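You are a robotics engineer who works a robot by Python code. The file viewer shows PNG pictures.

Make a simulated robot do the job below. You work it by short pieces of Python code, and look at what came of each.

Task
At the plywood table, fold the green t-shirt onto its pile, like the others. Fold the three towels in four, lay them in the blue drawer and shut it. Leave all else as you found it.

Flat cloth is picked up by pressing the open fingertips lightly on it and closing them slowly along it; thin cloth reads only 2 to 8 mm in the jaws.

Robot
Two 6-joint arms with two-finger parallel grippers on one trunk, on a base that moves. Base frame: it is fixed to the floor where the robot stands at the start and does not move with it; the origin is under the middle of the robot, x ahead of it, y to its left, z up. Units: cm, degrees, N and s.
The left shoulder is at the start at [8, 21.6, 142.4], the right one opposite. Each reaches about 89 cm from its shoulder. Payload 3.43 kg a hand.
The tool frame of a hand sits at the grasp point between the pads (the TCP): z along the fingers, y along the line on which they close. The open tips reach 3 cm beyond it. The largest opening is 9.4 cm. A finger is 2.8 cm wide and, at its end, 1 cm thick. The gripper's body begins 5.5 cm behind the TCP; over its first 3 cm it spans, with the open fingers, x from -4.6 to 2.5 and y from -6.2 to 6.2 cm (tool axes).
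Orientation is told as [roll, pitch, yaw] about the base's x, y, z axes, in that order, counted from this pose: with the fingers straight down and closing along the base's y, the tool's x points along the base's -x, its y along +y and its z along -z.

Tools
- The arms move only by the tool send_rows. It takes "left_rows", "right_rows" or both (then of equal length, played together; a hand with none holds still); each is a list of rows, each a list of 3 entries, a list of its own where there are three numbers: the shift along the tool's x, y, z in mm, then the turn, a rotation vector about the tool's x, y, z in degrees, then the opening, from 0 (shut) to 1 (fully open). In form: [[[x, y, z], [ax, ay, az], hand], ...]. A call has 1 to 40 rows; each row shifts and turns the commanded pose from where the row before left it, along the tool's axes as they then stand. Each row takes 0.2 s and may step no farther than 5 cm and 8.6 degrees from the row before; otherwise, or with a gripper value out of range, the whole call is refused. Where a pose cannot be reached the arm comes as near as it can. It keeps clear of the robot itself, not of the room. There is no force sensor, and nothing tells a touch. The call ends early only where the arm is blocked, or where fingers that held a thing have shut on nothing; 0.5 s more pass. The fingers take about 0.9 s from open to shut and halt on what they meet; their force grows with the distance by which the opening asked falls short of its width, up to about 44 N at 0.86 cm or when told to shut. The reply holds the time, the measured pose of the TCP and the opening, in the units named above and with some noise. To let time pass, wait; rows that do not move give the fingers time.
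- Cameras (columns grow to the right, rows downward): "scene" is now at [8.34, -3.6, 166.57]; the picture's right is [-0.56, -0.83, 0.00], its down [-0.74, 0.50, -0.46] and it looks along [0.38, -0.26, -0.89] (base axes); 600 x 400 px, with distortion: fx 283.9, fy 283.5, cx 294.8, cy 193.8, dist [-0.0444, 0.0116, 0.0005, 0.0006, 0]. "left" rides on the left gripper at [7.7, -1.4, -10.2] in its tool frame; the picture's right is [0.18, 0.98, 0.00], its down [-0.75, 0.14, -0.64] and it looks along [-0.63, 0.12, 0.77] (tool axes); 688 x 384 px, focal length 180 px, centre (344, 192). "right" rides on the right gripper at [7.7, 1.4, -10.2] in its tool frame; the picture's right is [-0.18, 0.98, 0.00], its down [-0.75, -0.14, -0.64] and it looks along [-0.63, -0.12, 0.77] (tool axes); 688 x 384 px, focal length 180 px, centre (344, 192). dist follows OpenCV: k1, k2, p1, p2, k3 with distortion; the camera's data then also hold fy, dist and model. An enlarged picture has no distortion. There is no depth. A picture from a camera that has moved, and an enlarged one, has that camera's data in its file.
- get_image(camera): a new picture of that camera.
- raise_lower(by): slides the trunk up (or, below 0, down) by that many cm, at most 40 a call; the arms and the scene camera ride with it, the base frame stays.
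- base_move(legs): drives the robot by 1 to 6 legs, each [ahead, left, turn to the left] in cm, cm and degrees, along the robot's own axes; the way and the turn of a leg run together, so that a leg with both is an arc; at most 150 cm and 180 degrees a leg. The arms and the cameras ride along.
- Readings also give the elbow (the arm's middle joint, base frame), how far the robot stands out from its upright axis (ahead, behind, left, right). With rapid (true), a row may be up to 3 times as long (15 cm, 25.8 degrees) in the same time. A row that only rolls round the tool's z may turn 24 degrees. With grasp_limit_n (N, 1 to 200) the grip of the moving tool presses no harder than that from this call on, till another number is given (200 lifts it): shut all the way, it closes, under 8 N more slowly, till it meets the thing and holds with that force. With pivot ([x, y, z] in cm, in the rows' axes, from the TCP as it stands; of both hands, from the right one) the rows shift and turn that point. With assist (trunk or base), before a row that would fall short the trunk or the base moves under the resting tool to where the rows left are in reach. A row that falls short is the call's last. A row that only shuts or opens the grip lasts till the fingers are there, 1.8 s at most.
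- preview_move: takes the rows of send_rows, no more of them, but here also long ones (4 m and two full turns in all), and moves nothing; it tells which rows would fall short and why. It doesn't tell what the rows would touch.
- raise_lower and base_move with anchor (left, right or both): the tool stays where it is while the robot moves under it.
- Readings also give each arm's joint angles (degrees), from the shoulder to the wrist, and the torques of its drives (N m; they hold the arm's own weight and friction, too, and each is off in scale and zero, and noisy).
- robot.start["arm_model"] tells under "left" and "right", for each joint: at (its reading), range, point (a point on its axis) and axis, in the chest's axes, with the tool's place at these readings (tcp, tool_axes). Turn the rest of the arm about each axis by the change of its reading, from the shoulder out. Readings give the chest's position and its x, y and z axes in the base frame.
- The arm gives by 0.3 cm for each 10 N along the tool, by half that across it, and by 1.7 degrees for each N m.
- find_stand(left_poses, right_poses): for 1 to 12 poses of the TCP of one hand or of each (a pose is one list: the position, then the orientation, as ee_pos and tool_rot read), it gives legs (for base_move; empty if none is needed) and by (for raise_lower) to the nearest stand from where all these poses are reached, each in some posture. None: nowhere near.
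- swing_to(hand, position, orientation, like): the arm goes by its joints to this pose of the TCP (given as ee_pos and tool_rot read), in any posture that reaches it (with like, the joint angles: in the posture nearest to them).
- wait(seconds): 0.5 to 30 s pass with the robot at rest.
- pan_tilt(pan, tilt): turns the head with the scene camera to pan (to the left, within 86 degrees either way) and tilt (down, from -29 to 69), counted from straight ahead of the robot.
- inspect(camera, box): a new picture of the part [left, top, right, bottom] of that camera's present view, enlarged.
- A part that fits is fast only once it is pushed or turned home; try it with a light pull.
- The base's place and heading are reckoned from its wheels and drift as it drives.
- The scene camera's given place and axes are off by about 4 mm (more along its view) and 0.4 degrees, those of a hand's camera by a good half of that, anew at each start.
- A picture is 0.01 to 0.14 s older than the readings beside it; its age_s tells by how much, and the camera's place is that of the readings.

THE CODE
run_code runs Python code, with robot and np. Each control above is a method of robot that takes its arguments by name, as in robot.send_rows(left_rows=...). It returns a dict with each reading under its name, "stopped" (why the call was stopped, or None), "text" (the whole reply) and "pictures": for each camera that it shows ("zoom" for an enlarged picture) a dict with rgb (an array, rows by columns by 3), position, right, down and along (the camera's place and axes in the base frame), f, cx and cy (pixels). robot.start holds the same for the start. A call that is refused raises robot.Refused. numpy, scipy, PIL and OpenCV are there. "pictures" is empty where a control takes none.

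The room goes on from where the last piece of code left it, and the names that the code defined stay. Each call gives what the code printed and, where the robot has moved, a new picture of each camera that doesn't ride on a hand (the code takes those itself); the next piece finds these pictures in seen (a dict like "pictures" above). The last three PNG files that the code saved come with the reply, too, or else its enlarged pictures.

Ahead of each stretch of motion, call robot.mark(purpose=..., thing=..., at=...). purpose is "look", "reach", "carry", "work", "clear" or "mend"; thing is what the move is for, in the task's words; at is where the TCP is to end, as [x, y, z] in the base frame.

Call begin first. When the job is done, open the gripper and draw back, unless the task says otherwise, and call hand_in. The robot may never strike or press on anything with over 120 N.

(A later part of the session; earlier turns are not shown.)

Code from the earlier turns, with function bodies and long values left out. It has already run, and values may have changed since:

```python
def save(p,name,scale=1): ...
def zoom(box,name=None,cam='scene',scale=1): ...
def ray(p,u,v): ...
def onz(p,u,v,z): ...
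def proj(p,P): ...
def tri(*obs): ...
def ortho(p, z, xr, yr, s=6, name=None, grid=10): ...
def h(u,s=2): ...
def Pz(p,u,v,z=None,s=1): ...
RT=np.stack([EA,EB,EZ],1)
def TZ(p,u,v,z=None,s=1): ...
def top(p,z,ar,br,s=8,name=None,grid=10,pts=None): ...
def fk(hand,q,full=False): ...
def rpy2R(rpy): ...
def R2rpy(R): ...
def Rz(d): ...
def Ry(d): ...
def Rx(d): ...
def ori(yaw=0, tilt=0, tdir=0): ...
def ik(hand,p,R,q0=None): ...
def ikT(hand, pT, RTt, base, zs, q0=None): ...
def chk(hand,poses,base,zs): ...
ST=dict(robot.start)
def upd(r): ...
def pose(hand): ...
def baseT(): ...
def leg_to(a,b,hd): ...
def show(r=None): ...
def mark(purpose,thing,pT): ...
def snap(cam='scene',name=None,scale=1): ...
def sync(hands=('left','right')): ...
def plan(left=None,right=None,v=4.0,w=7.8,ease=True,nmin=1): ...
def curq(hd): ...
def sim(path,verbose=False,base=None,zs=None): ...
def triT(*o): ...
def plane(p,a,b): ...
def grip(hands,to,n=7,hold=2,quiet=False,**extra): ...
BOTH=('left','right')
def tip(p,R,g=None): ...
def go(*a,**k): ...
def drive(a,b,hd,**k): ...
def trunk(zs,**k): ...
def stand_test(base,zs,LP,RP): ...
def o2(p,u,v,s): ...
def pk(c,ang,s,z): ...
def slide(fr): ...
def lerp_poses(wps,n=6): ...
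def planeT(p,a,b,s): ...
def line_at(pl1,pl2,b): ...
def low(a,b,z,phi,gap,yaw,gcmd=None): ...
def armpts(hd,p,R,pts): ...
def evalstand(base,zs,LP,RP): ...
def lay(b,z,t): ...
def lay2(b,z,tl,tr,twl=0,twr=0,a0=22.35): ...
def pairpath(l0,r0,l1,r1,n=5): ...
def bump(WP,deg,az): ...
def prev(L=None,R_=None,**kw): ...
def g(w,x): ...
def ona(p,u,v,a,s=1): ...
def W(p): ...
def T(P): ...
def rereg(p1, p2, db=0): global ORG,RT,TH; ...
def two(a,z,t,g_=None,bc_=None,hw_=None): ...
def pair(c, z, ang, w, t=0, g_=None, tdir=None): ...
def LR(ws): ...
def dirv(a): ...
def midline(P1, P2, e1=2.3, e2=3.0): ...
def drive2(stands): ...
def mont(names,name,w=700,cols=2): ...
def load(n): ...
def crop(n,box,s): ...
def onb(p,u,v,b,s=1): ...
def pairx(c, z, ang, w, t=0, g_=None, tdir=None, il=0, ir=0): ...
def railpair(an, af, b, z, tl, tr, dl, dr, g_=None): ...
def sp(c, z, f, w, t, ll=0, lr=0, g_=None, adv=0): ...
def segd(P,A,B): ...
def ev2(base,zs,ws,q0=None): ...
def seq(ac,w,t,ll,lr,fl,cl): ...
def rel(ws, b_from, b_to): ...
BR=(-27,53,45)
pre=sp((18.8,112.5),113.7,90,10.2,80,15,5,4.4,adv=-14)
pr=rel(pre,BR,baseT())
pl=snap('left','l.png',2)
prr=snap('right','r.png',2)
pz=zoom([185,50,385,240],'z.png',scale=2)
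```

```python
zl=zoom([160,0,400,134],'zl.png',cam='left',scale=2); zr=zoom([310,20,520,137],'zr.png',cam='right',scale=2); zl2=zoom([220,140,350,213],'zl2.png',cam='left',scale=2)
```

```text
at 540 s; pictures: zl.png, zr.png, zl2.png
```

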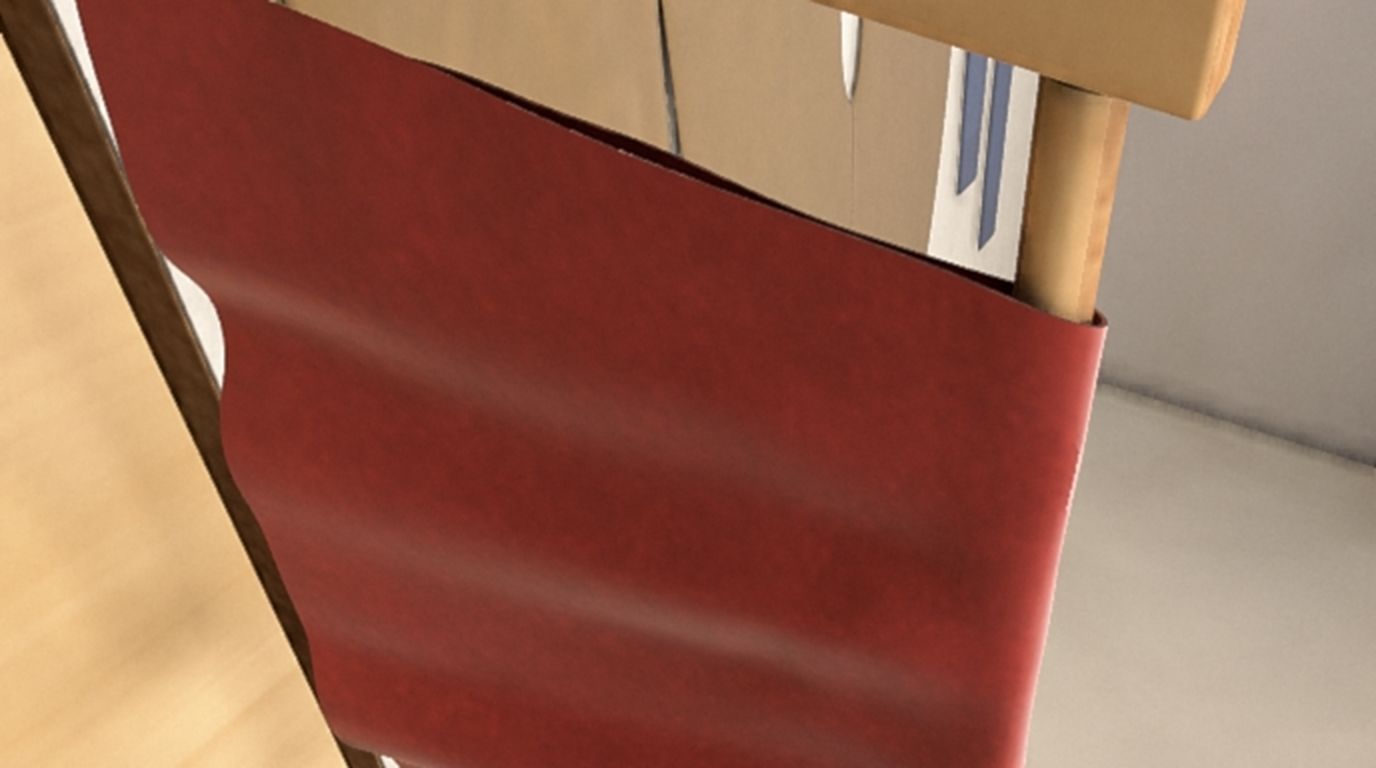

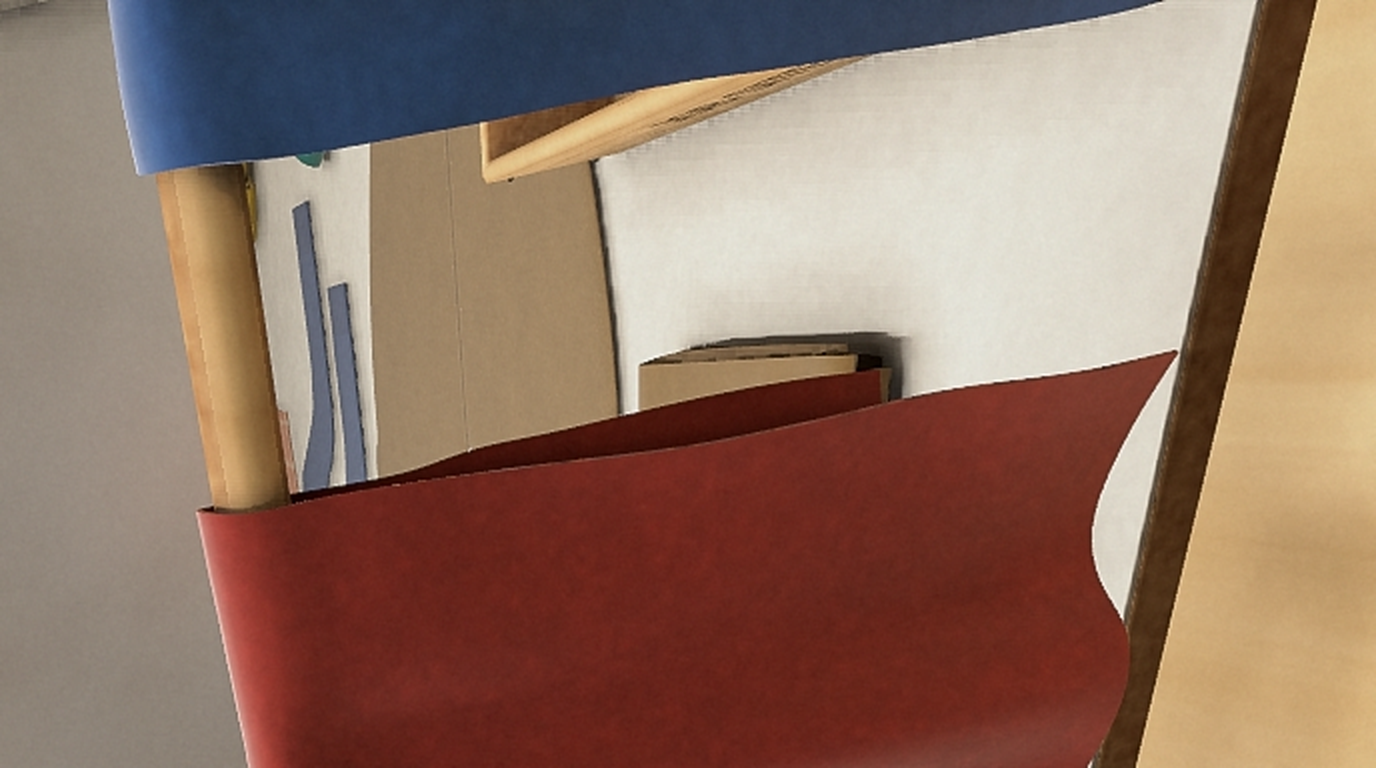

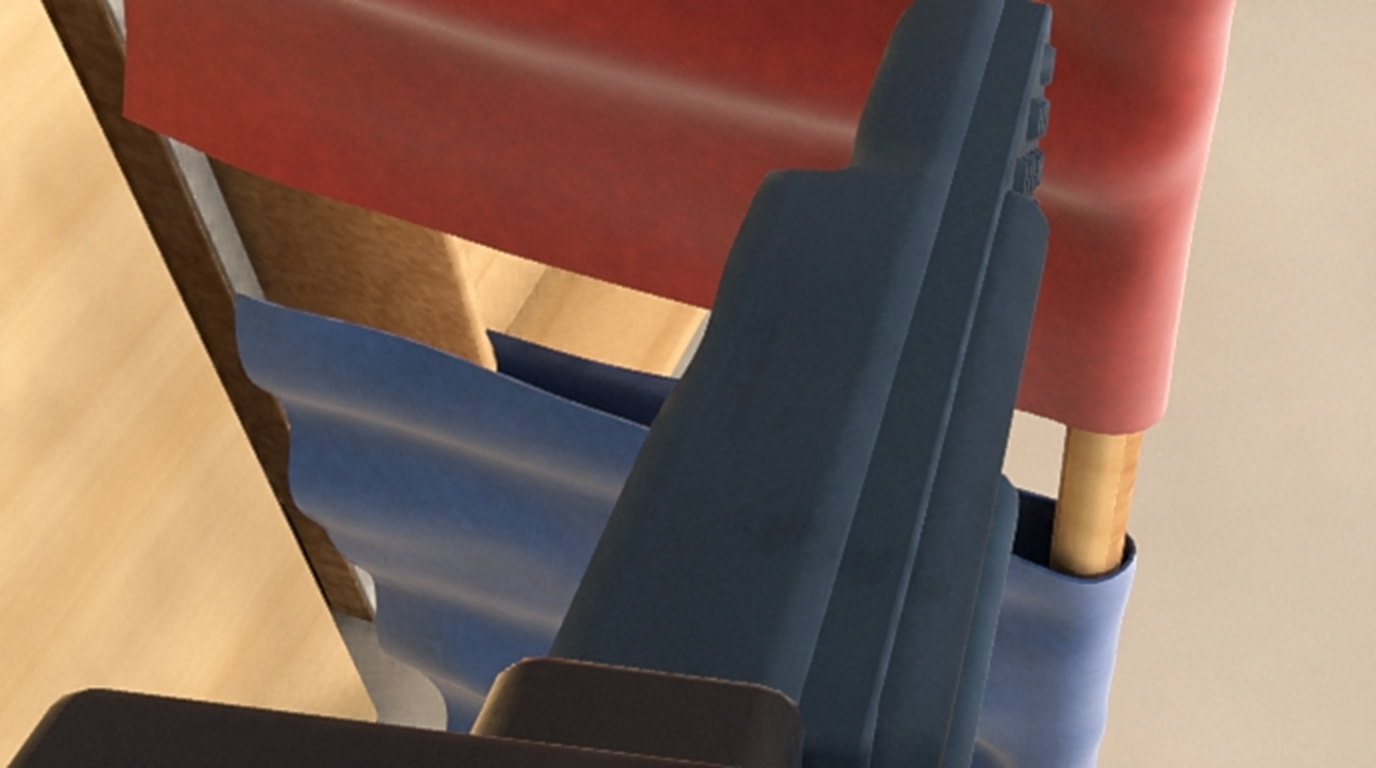

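```python
O=lambda p,u,v:(p,h(u,2),h(v,2))
print('red far top',triT(O(zl2,1166,412),O(zr,198,510)),triT(O(zl2,1166,412),O(zr,198,510),O(pz,608,258)))
print('blue near top',triT(O(zl2,1135,547),O(zr,135,172)),triT(O(zl2,1135,547),O(pz,660,223)))
print('red far bottom',triT(O(zl2,124,117),O(zr,1177,351)),triT(O(zr,1177,351),O(pz,613,488)))
print('red near top',triT(O(zl,1106,320),O(pz,333,427)))
print('red near bottom',onb(pz,388,638,111,2))
print('blue near bottom front',triT(O(zl2,237,294),O(pz,658,444)),'back',triT(O(zl2,487,330),O(pz,652,388)))
for b in (111,112,113,114,115): print(b,'red back far',onb(zr,878,369,b,2),'near',onb(zl,412,59,b,2))
for b in (111,112,113): print(b,'rail',onb(zl,1037,110,b,2),onb(zl,1124,130,b,2),onb(zl,1016,285,b,2),onb(zl,1094,305,b,2),'|',onb(zr,160,190,b,2),onb(zr,245,180,b,2),onb(zr,213,495,b,2),onb(zr,288,485,b,2))
```

```text
red far top (array([ 33.64, 113.79, 113.27]), [0.09, 0.09]) (array([ 33.41, 113.65, 113.15]), [0.07, 0.33, 0.39])
blue near top (array([ 39.9 , 114.12, 113.18]), [0.18, 0.18]) (array([ 38.91, 113.54, 113.11]), [0.09, 0.09])
red far bottom (array([ 32.29, 112.49,  89.88]), [0.23, 0.23]) (array([ 32.13, 112.85,  89.43]), [0.33, 0.33])
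red near top (array([  7.67, 113.54, 113.08]), [0.2, 0.2])
red near bottom [  5.8 111.   93.6]
blue near bottom front (array([ 38.07, 112.62,  90.45]), [0.09, 0.09]) back (array([ 38.83, 114.19,  95.84]), [0.07, 0.07])
111 red back far [ 33.6 111.   98.7] near [  6.3 111.   99.6]
112 red back far [ 33.5 112.   98. ] near [  6.6 112.   98.8]
113 red back far [ 33.3 113.   97.3] near [  6.9 113.   98.1]
114 red back far [ 33.2 114.   96.7] near [  7.2 114.   97.4]
115 red back far [ 33.1 115.   96. ] near [  7.6 115.   96.7]
111 rail [  4.3 111.  111.6] [  4.2 111.  113.1] [  6.9 111.  111.6] [  6.8 111.  113.1] | [ 39.2 111.  113.3] [ 39.1 111.  111.7] [ 34.1 111.  113.3] [ 34.  111.  111.7]
112 rail [  4.6 112.  111.3] [  4.5 112.  113. ] [  7.2 112.  111.4] [  7.2 112.  113. ] | [ 39.3 112.  113.2] [ 39.2 112.  111.5] [ 34.  112.  113.2] [ 33.9 112.  111.6]
113 rail [  4.8 113.  111.1] [  4.7 113.  112.8] [  7.6 113.  111.1] [  7.5 113.  112.9] | [ 39.4 113.  113.1] [ 39.3 113.  111.3] [ 33.9 113.  113.1] [ 33.8 113.  111.4]
at 540 s; pictures: none, as the robot has not moved
```

```python
RB,RZ=113.7,112.05
mark('reach','red towel',(10.2,112.5,112))
w1=sp((20.7,RB),RZ,90.4,10.5,88,11,3,3.8,adv=-2.6)
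print(ev2(baseT(),141,[w1,sp((20.7,RB),RZ,90.4,10.5,88,11,3,3.8,adv=2.3)]))
go([w1[0]],[w1[1]],v=3.0)
pl1=snap('left','l.png',2); pr1=snap('right','r.png',2); pz1=zoom([185,80,345,210],'z.png',scale=2)
```

```text
(np.float64(2.0), np.float64(9.7), np.float64(2.7), np.float64(0.0), array([[ -25.,   14.,   93.,  -78.,  -63.,  -21.,   -8.,   39.,   53.,
          82.,  -36., -172.],
       [ -19.,   17.,   89.,  -77.,  -57.,  -20.,  -11.,   46.,   43.,
          81.,  -32., -172.]]))
left at [  9.54 107.97 112.28] off [-0.12 -0.11  0.04] rot off 0.4 gap 3.75 tq [0.8, 14.73, 0.66, 7.24, -1.1, 0.35, 0.08]
right at [ 30.96 108.06 112.39] off [-0.12 -0.12  0.14] rot off 0.4 gap 3.85 tq [0.3, 21.55, 0.23, 10.88, 0.48, 0.25, -0.02]
at 542 s; pictures: scene, l.png, r.png, z.png
```

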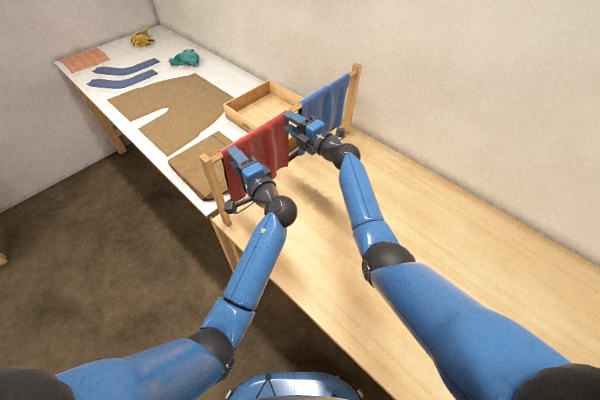

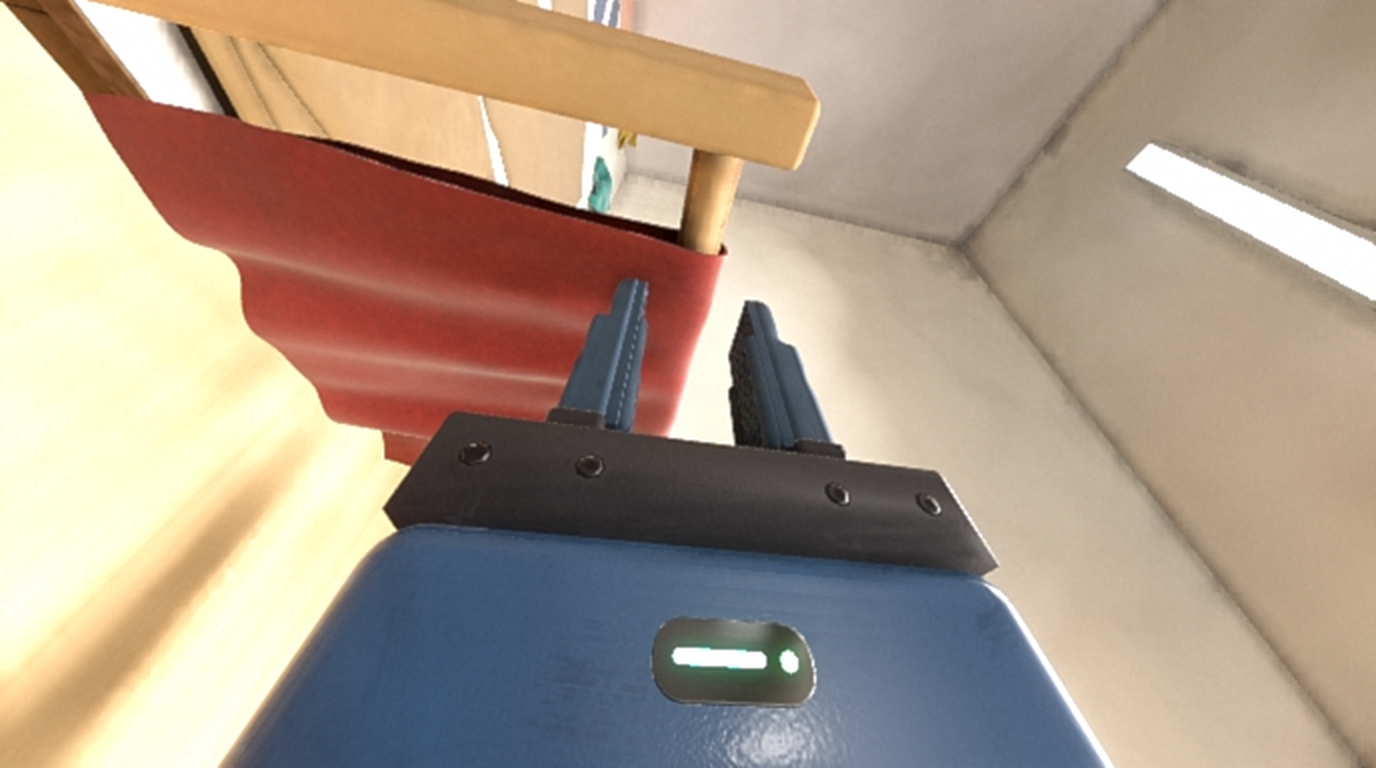

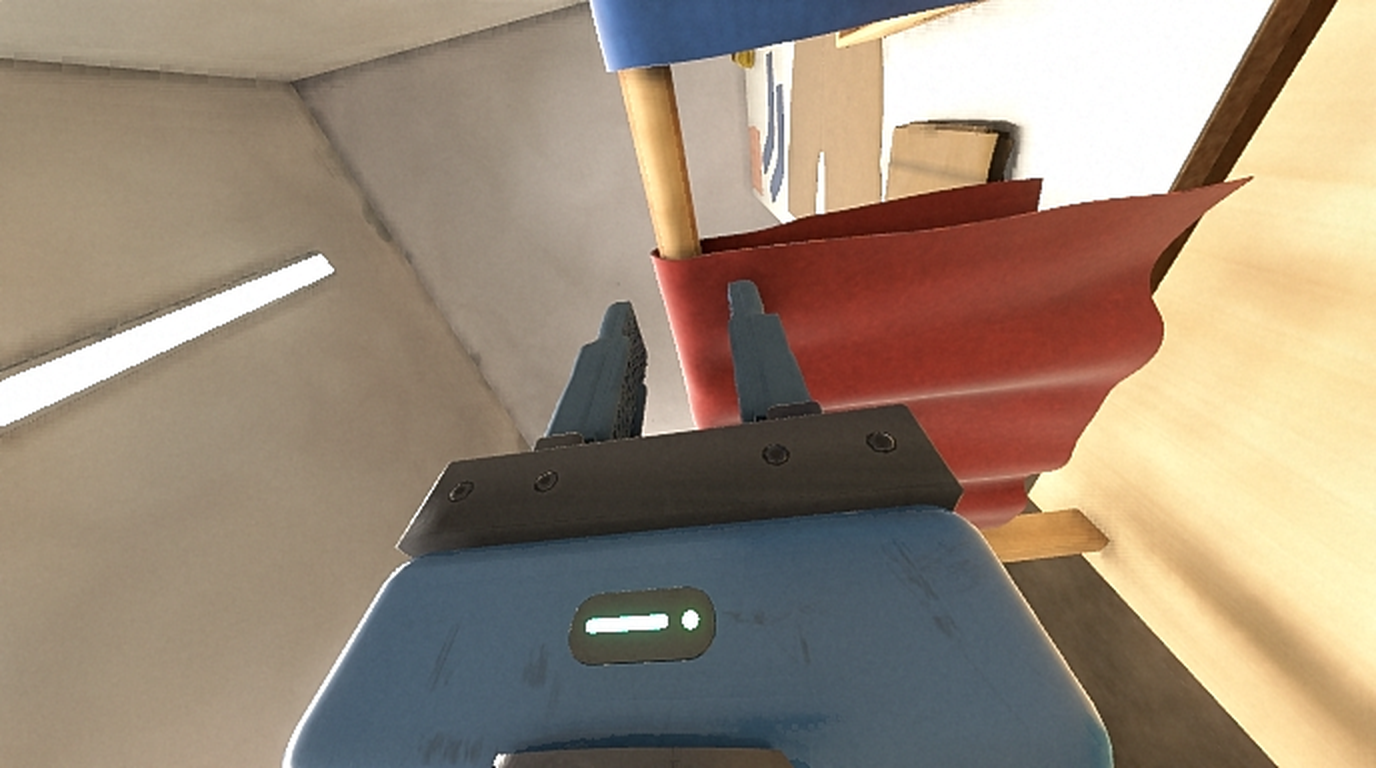

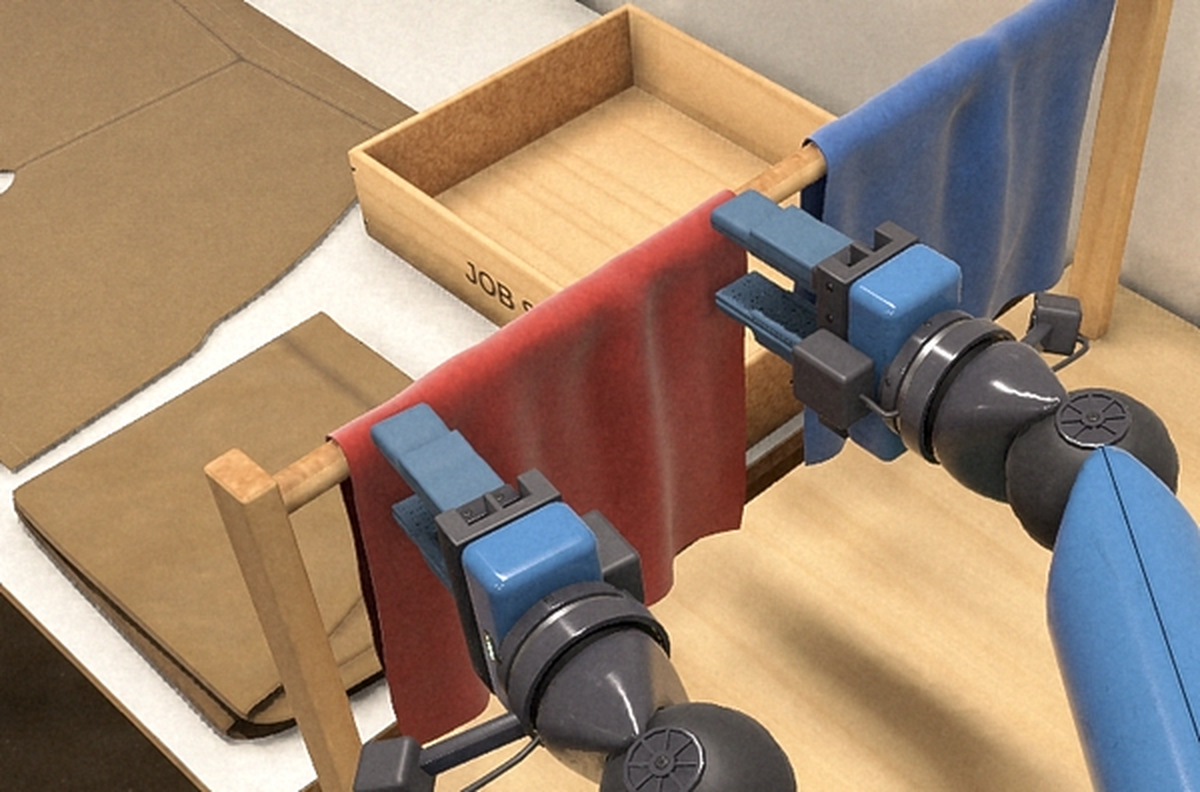

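```python
show()
for t,lr in ((88,3),(84,3),(80,3),(84,-5),(84,10),(80,10),(88,-10)):
    e=ev2(baseT(),141,[sp((20.7,RB),RZ,90.4,10.5,t,11,lr,3.8,adv=0.3),sp((20.7,RB),RZ-0.7,90.4,10.5,t,11,lr,3.8,adv=2.4)]); print(t,lr,e[0],e[4][:,6:].tolist())
zl3=zoom([300,65,420,160],'zl.png',cam='left',scale=2); zr3=zoom([280,20,400,160],'zr.png',cam='right',scale=2); zr4=zoom([440,50,650,167],'zr2.png',cam='right',scale=2)
```

```text
left [  9.54 107.97 112.28] rpy [ 88.   -0.7 -10.8] gap 3.75 q [-25.0, 14.1, 0.0, 93.9, -78.0, -62.6, -20.7] tq [0.8, 14.73, 0.66, 7.24, -1.1, 0.35, 0.08]
right [ 30.96 108.06 112.39] rpy [-8.770e+01  1.000e-01  1.771e+02] gap 3.85 q [-7.7, 38.7, 0.0, 54.7, 81.5, -36.0, -171.3] tq [0.3, 21.55, 0.23, 10.88, 0.48, 0.25, -0.02]
t 542.1 base [-26.7  52.7  43.5] zs 141.05 out [83.0, 37.0, 38.0, 38.0] head [0.1, 52.1]
88 3 2.3 [[-10.0, 44.0, 47.0, 82.0, -34.0, -172.0], [-11.0, 46.0, 43.0, 81.0, -31.0, -172.0]]
84 3 1.2 [[-10.0, 46.0, 44.0, 80.0, -35.0, -172.0], [-11.0, 48.0, 39.0, 79.0, -32.0, -172.0]]
80 3 0.2 [[-10.0, 46.0, 47.0, 69.0, -36.0, -162.0], [-11.0, 51.0, 35.0, 77.0, -33.0, -172.0]]
84 -5 2.6 [[-8.0, 49.0, 40.0, 80.0, -44.0, -172.0], [-9.0, 51.0, 36.0, 79.0, -41.0, -172.0]]
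84 10 0.3 [[-12.0, 42.0, 51.0, 70.0, -26.0, -162.0], [-13.0, 46.0, 41.0, 79.0, -24.0, -172.0]]
80 10 0.0 [[-12.0, 42.0, 54.0, 58.0, -29.0, -151.0], [-13.0, 47.0, 43.0, 68.0, -25.0, -162.0]]
88 -10 4.6 [[-7.0, 48.0, 42.0, 82.0, -48.0, -172.0], [-8.0, 50.0, 38.0, 81.0, -45.0, -172.0]]
at 542 s; pictures: zl.png, zr.png, zr2.png
```

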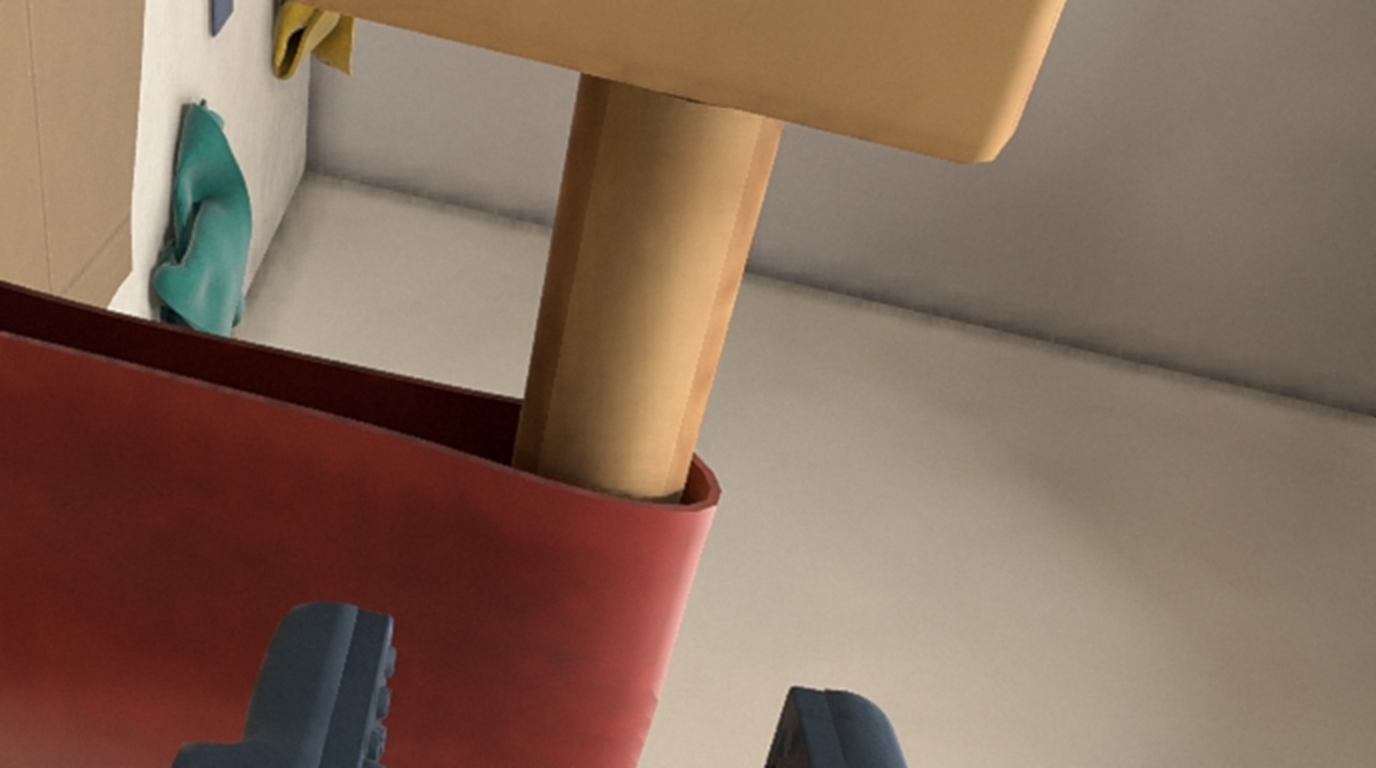

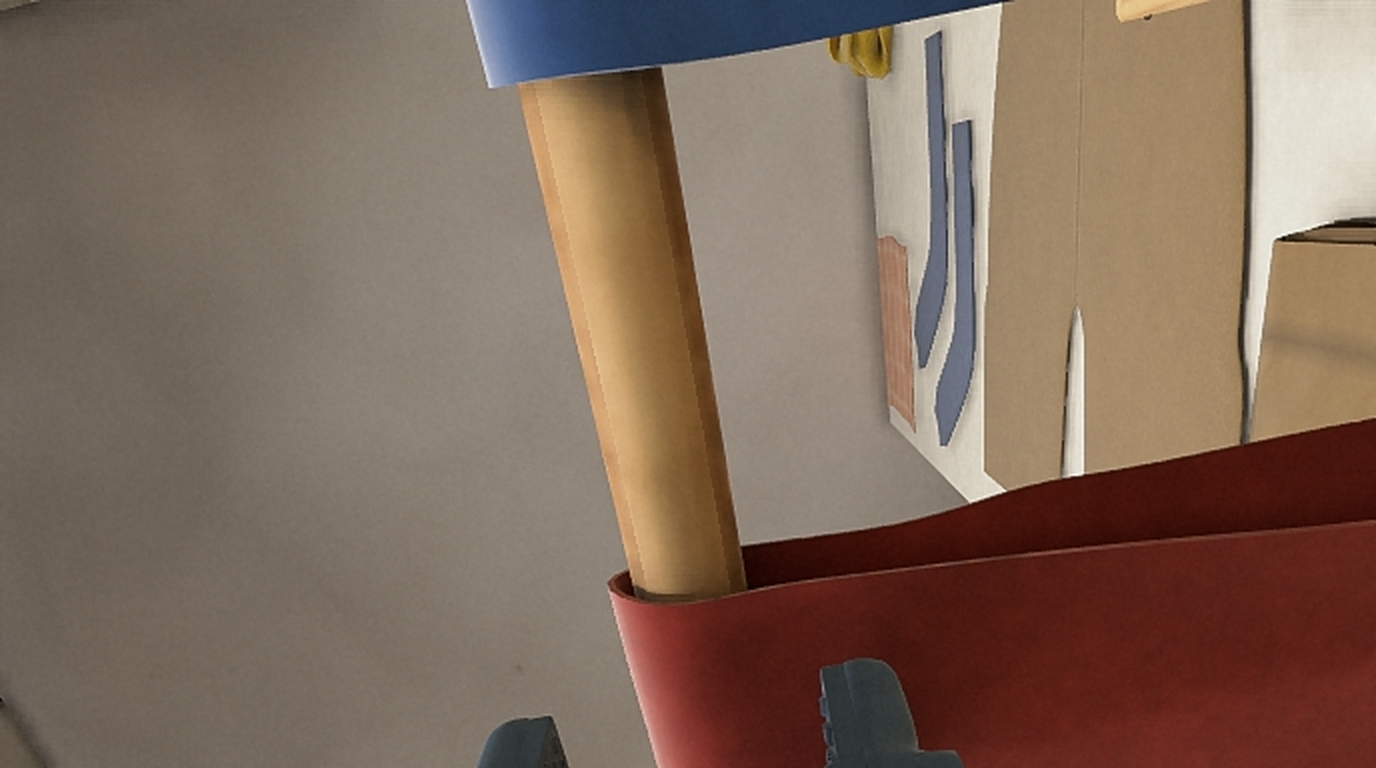

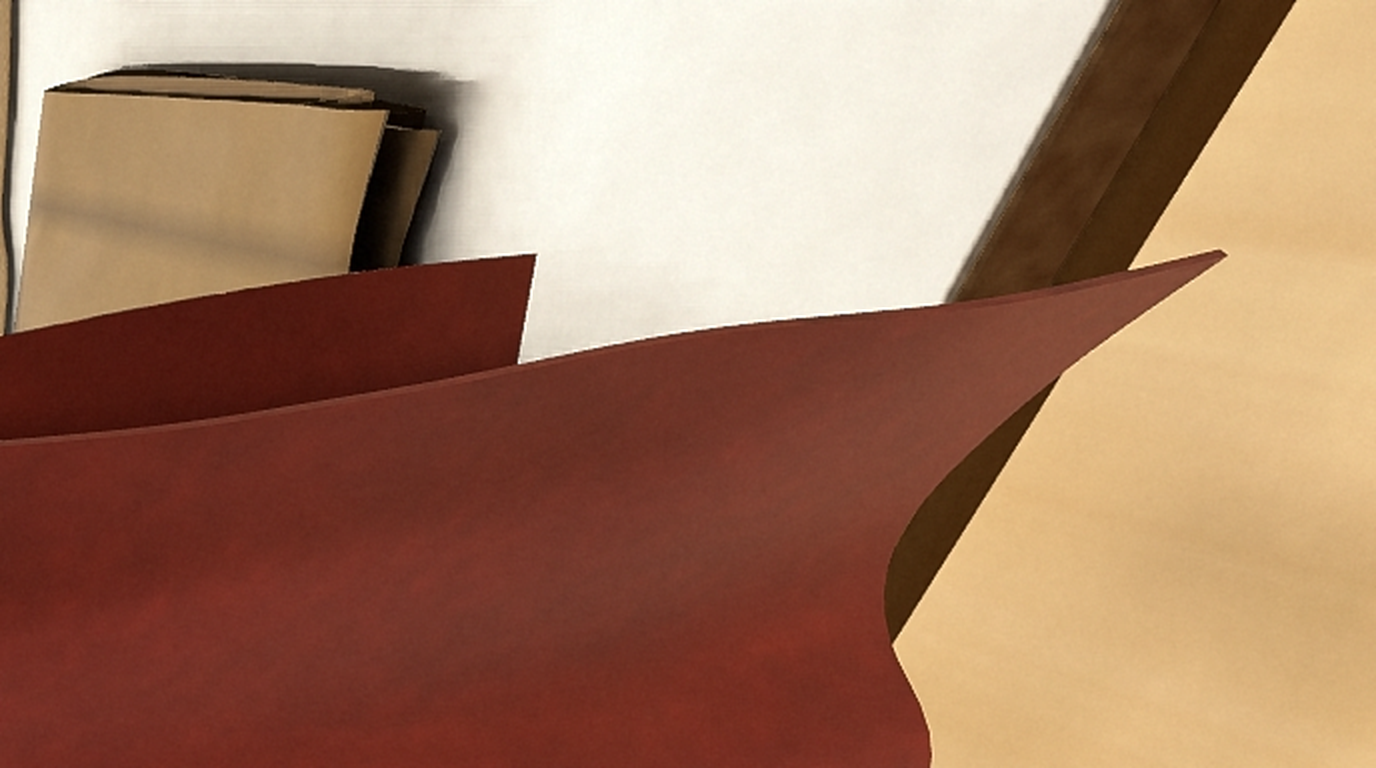

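```python
print('red near top',triT(O(zl,1106,320),O(zl3,719,490)))
print('red far top',triT(O(zr,198,510),O(zr3,608,583)),triT(O(zl2,1166,412),O(zr3,608,583)))
print('blue near top',triT(O(zr,135,172),O(zr3,489,88)),triT(O(zl2,1135,547),O(zr3,489,88)))
print('far back corner',triT(O(zr,878,369),O(zr4,536,254)),'far front',triT(O(zr,1177,351),O(zr4,1223,253)))
print('near back corner',triT(O(zl,412,59),O(pl1,308,137)),'near front',triT(O(pl1,84,94),O(pz,388,638)))
for b in (113.4,113.8): 
    print(b,'L',onb(zl3,577,90,b,2),onb(zl3,782,130,b,2),onb(zl3,519,420,b,2),onb(zl3,693,450,b,2),'R',onb(zr3,520,95,b,2),onb(zr3,663,80,b,2),onb(zr3,628,565,b,2),onb(zr3,740,545,b,2))
def onbf(p,u,v,b):
    o,d=ray(p,h(u,2),h(v,2)); o=T(o); d=d@RT; return (o+d*(b-o[1])/d[1]).round(2)
print([onbf(zl3,*x,113.6) for x in ((519,420),(693,450),(719,490))],[onbf(zr3,*x,113.8) for x in ((628,565),(740,545),(608,583))])
# finger tips in the same pictures
for hd,z_,pts in (('left',zl3,((392,617),(793,688))),('right',zr3,((822,668),(551,717)))):
    p,R=pose(hd); sg=1
    for sy in (-1,1):
        P=p+3*R[:,2]+1.4*R[:,0]+sy*ST[hd+'_finger_gap']/2*R[:,1]; print(hd,P.round(2),(proj(z_,W(P[None]))[0]*2).round(0))
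    print(pts)
```

```text
red near top (array([  7.74, 113.05, 113.14]), [0.03, 0.03])
red far top (array([ 33.68, 113.46, 113.41]), [0.01, 0.01]) (array([ 33.6 , 113.72, 113.32]), [0.13, 0.13])
blue near top (array([ 39.8 , 113.67, 113.41]), [0.05, 0.05]) (array([ 39.74, 113.94, 113.23]), [0.21, 0.21])
far back corner (array([ 33.11, 114.93,  96.06]), [0.03, 0.03]) far front (array([ 32.32, 112.43,  90.25]), [0.02, 0.02])
near back corner (array([  6.57, 112.19,  98.61]), [0.15, 0.15]) near front (array([  4.41, 107.96,  98.05]), [0.14, 0.14])
113.4 L [  4.7 113.4 111. ] [  4.6 113.4 112.8] [  7.7 113.4 111. ] [  7.6 113.4 112.8] R [ 39.6 113.4 113. ] [ 39.4 113.4 111.3] [ 33.9 113.4 113. ] [ 33.9 113.4 111.3]
113.8 L [  4.8 113.8 111. ] [  4.7 113.8 112.9] [  7.9 113.8 111. ] [  7.8 113.8 112.9] R [ 39.6 113.8 113.1] [ 39.4 113.8 111.3] [ 33.8 113.8 113.1] [ 33.8 113.8 111.3]
[array([  7.79, 113.6 , 111.01]), array([  7.71, 113.6 , 112.83]), array([  8.08, 113.6 , 113.21])] [array([ 33.81, 113.8 , 113.07]), array([ 33.76, 113.8 , 111.26]), array([ 33.59, 113.8 , 113.46])]
left [  8.74 111.11 110.28] [406. 625.]
left [  8.72 111.25 114.03] [781. 690.]
((392, 617), (793, 688))
right [ 32.51 111.06 114.2 ] [567. 723.]
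right [ 32.51 110.91 110.35] [828. 678.]
((822, 668), (551, 717))
at 542 s; pictures: none, as the robot has not moved
```

```python
def rp(ac,bc,w,t,ll,lr,adv,off,g_=None,f=90.8,z=111.98):
    m=Rz(f)@np.array([np.cos(np.radians(t)),0,np.sin(np.radians(t))]); c=np.array([ac,bc,z])+off*m
    return sp(c[:2],c[2],f,w,t,ll,lr,g_,adv)
RP=lambda adv,off,g_=None,t=80:rp(20.7,113.47,10.5,t,11,10,adv,off,g_)
ws=[RP(-1.4,0.15,3.5),RP(0.4,0.1,3.4)]
print(ev2(baseT(),141,ws+[RP(1.9,-0.75)])[:4])
go(*LR(ws),v=1.0,w=4); tq0={hd:np.array(ST[hd+'_joint torques']) for hd in BOTH}
mark('work','red towel',(10.2,112.5,111.4))
go(*LR([RP(0.4,-0.75)]),v=0.4)
print({hd:(np.array(ST[hd+'_joint torques'])-tq0[hd]).round(2) for hd in BOTH})
zl4=zoom([280,100,420,200],'zl.png',cam='left',scale=2); zr5=zoom([280,100,420,200],'zr.png',cam='right',scale=2)
```

```text
(np.float64(0.0), np.float64(8.2), np.float64(2.9), np.float64(13.0))
left at [  9.51 110.67 112.6 ] off [-0.15 -0.16  0.08] rot off 0.2 gap 3.45 tq [0.55, 15.37, 0.65, 7.19, -1.01, 0.58, 0.1]
right at [ 30.64 110.98 112.7 ] off [-0.08 -0.13  0.18] rot off 0.3 gap 3.55 tq [0.13, 22.22, 0.29, 11.12, 0.3, 0.9, -0.03]
left at [  9.56 110.57 111.8 ] off [-0.11 -0.11  0.12] rot off 0.2 gap 3.45 tq [0.72, 14.3, 0.74, 6.53, -0.69, 0.29, 0.12]
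right at [ 30.62 110.88 111.83] off [-0.1  -0.08  0.15] rot off 0.3 gap 3.35 tq [0.28, 22.08, 0.2, 10.42, 0.27, 0.76, -0.02]
{'left': array([ 0.17, -1.07,  0.09, -0.66,  0.32, -0.29,  0.02]), 'right': array([ 0.15, -0.14, -0.09, -0.7 , -0.03, -0.14,  0.01])}
at 547 s; pictures: scene, zl.png, zr.png
```

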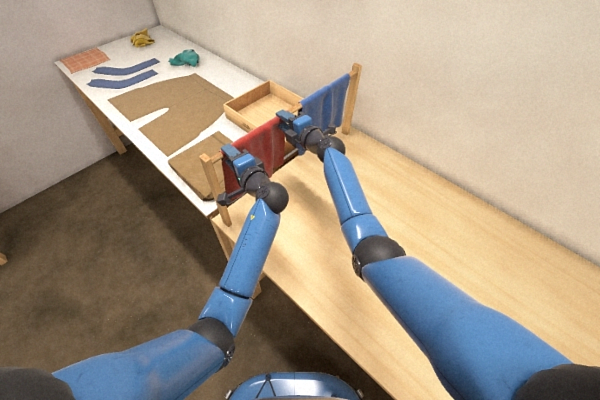

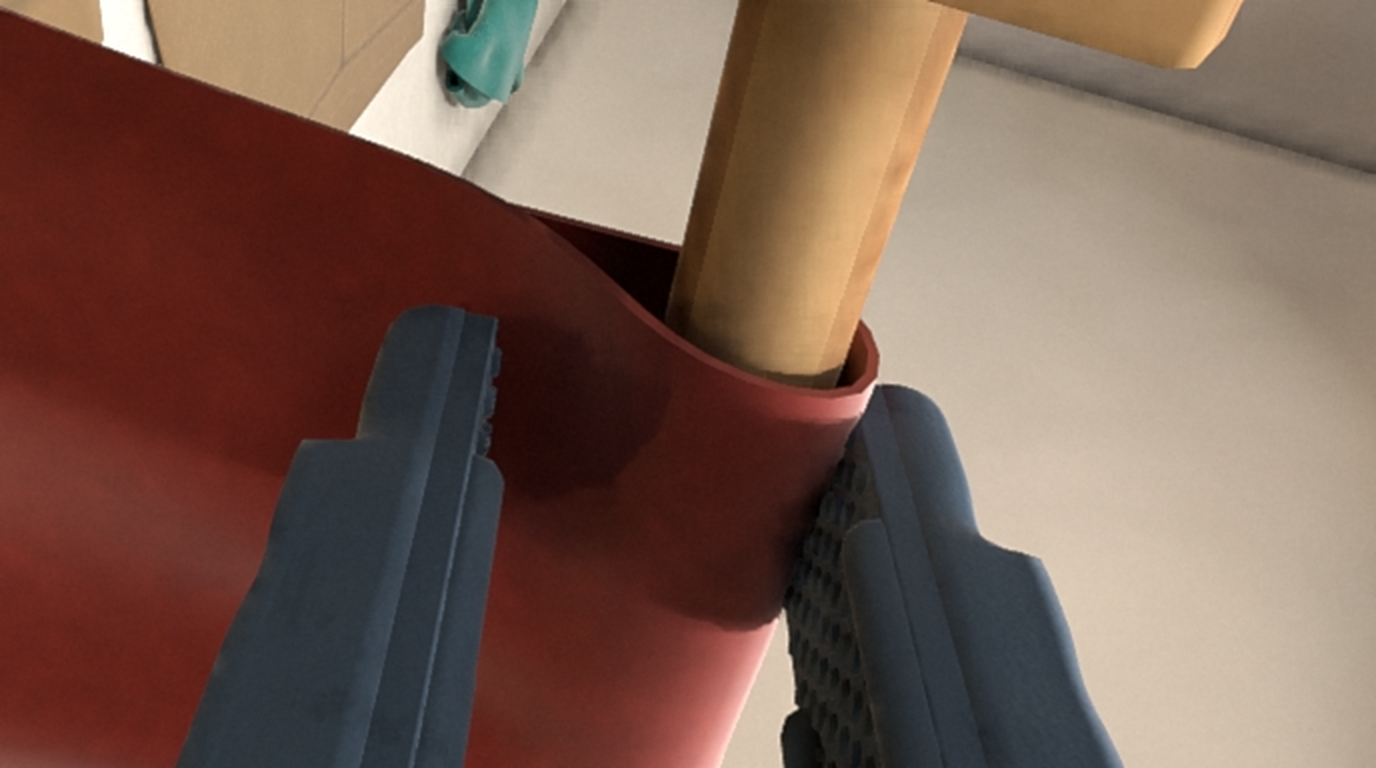

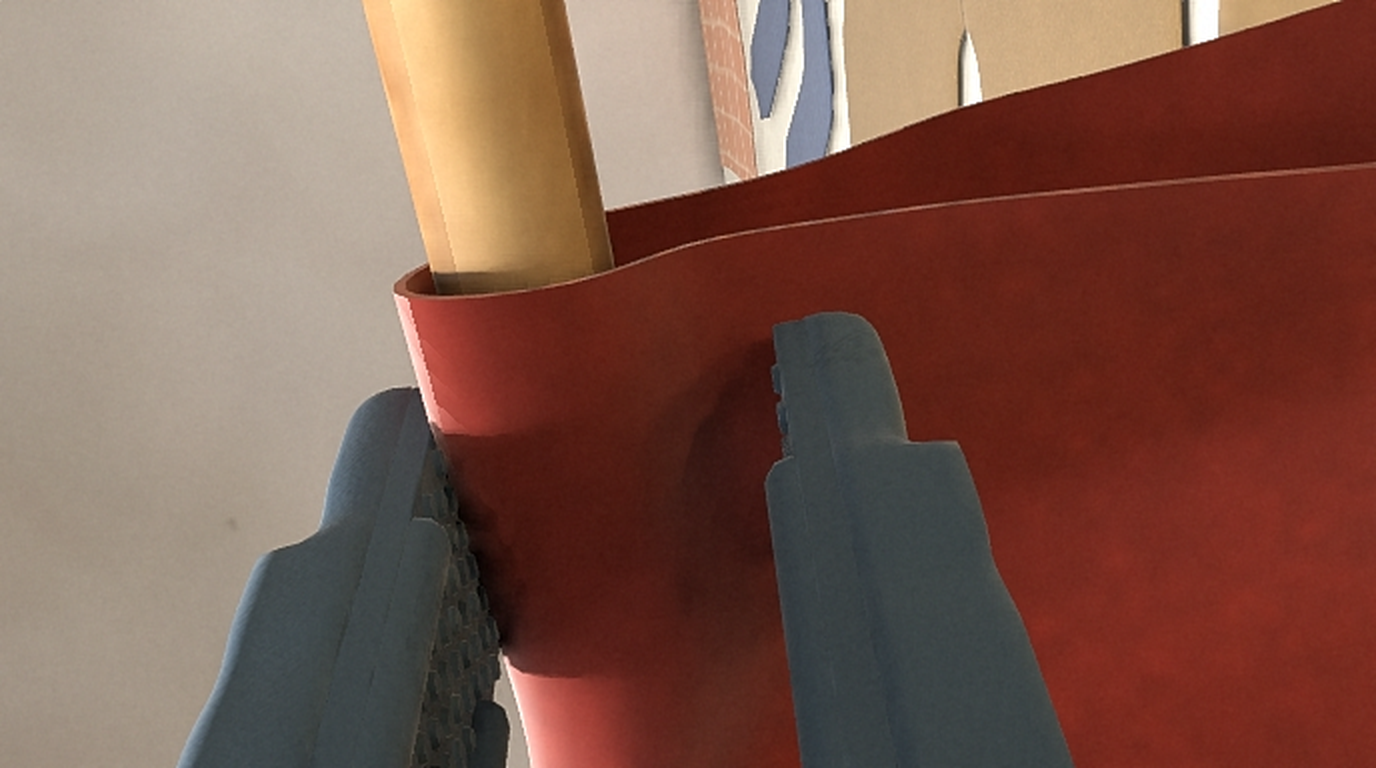

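```python
pa_l=snap('left'); pa_r=snap('right')
go(*LR([RP(0.55,-0.87),RP(1.9,-0.87)]),v=0.35)
print({hd:(np.array(ST[hd+'_joint torques'])-tq0[hd]).round(2) for hd in BOTH})
pb_l=snap('left'); pb_r=snap('right')
M=np.vstack([np.hstack([pa_l['rgb'][:260,:430],pa_r['rgb'][:260,258:]]),np.hstack([pb_l['rgb'][:260,:430],pb_r['rgb'][:260,258:]])]); save(M,'m.png',2)
zl4=zoom([280,100,420,200],'zl.png',cam='left',scale=1); zr5=zoom([280,100,420,200],'zr.png',cam='right',scale=1)
```

```text
left at [  9.51 111.78 111.61] off [-0.14 -0.36  0.31] rot off 0.7 gap 3.45 tq [1.31, 12.61, 0.62, 4.59, 0.15, -0.16, 0.13]
right at [ 30.53 112.13 111.62] off [-0.17 -0.29  0.31] rot off 0.4 gap 3.38 tq [0.34, 21.99, 0.27, 9.07, 0.16, 0.34, -0.05]
{'left': array([ 0.76, -2.76, -0.03, -2.6 ,  1.16, -0.74,  0.03]), 'right': array([ 0.21, -0.23, -0.02, -2.05, -0.14, -0.56, -0.02])}
at 550 s; pictures: scene, m.png, zl.png, zr.png
```

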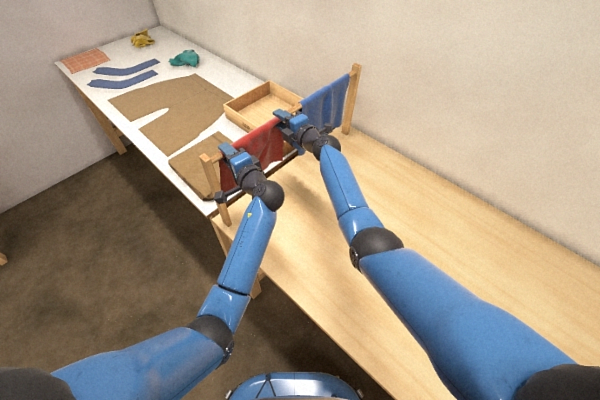

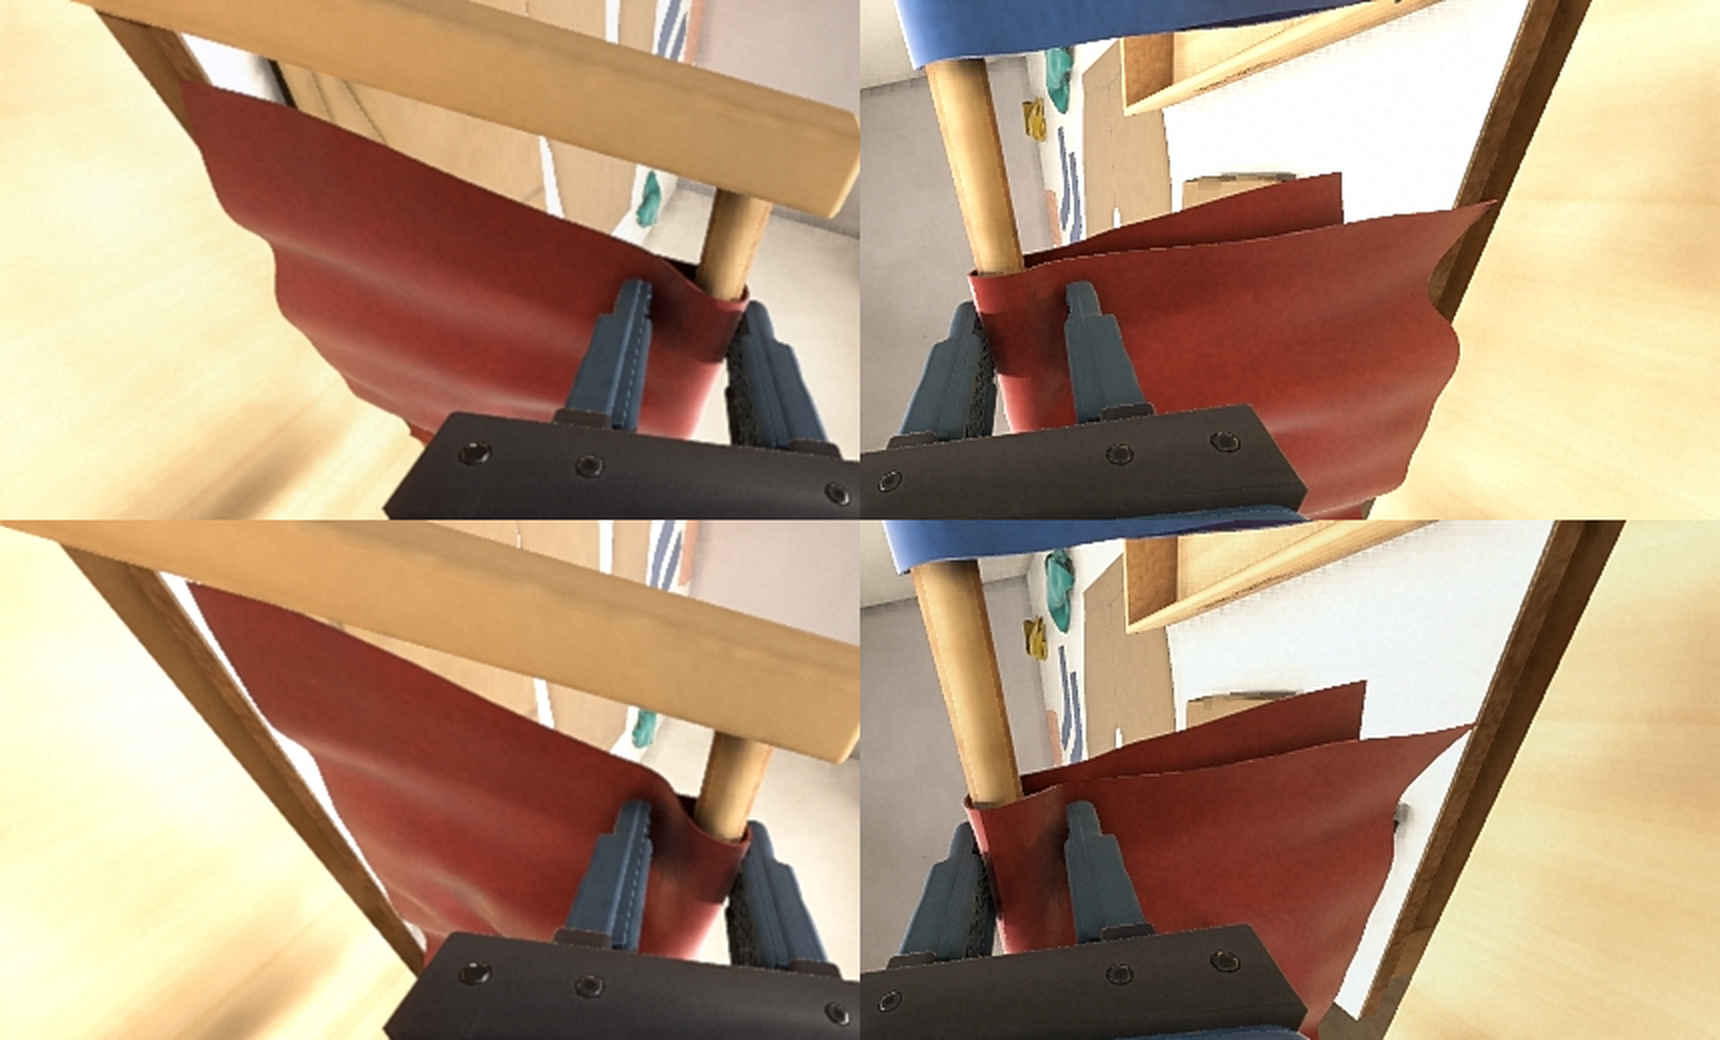

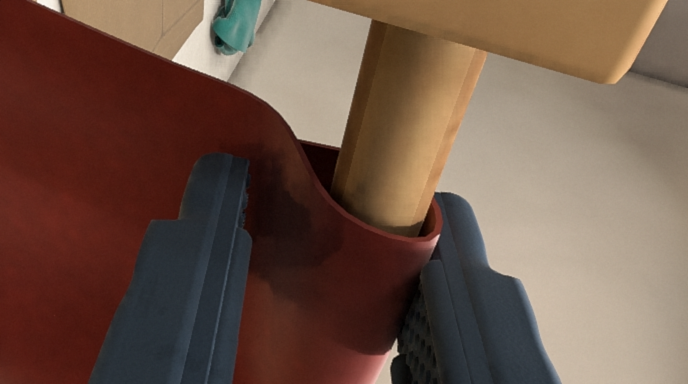

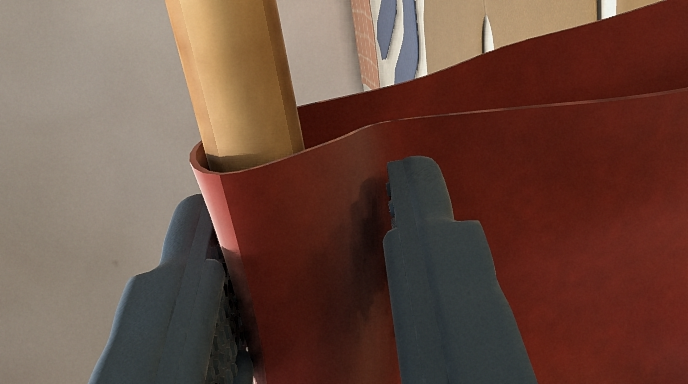

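```python
f_=lambda p,x,y,a:ona(p,x-860+516,y,a,2)
print('back before',f_(pa_r,1340,172,33.1),onb(pa_r,1340-860+516,172,115,2),'after',f_(pb_r,1366,681-520,33.1),onb(pb_r,1366-860+516,681-520,115.5,2))
print('front before',f_(pa_r,1497,201,32.3),onb(pa_r,1497-860+516,201,113.3,2),'after',f_(pb_r,1474,724-520,32.3),onb(pb_r,1474-860+516,724-520,114.3,2))
print('near front before',onb(pa_l,181,79,113,2),'after',onb(pb_l,185,575-520,114,2))
zr6=zoom([440,50,650,167],'zr2.png',cam='right',scale=1); pz2=zoom([185,80,345,230],'z.png',scale=2)
```

```text
back before [ 33.1 123.2  89.5] [ 34.3 115.   97.4] after [ 33.1 126.3  85.8] [ 34.5 115.5  96.9]
front before [ 32.3 112.8  92.3] [ 32.2 113.3  91.6] after [ 32.3 114.2  93. ] [ 32.3 114.3  92.9]
near front before [  5.8 113.   93.7] after [  4.8 114.   94.9]
at 550 s; pictures: zr2.png, z.png
```

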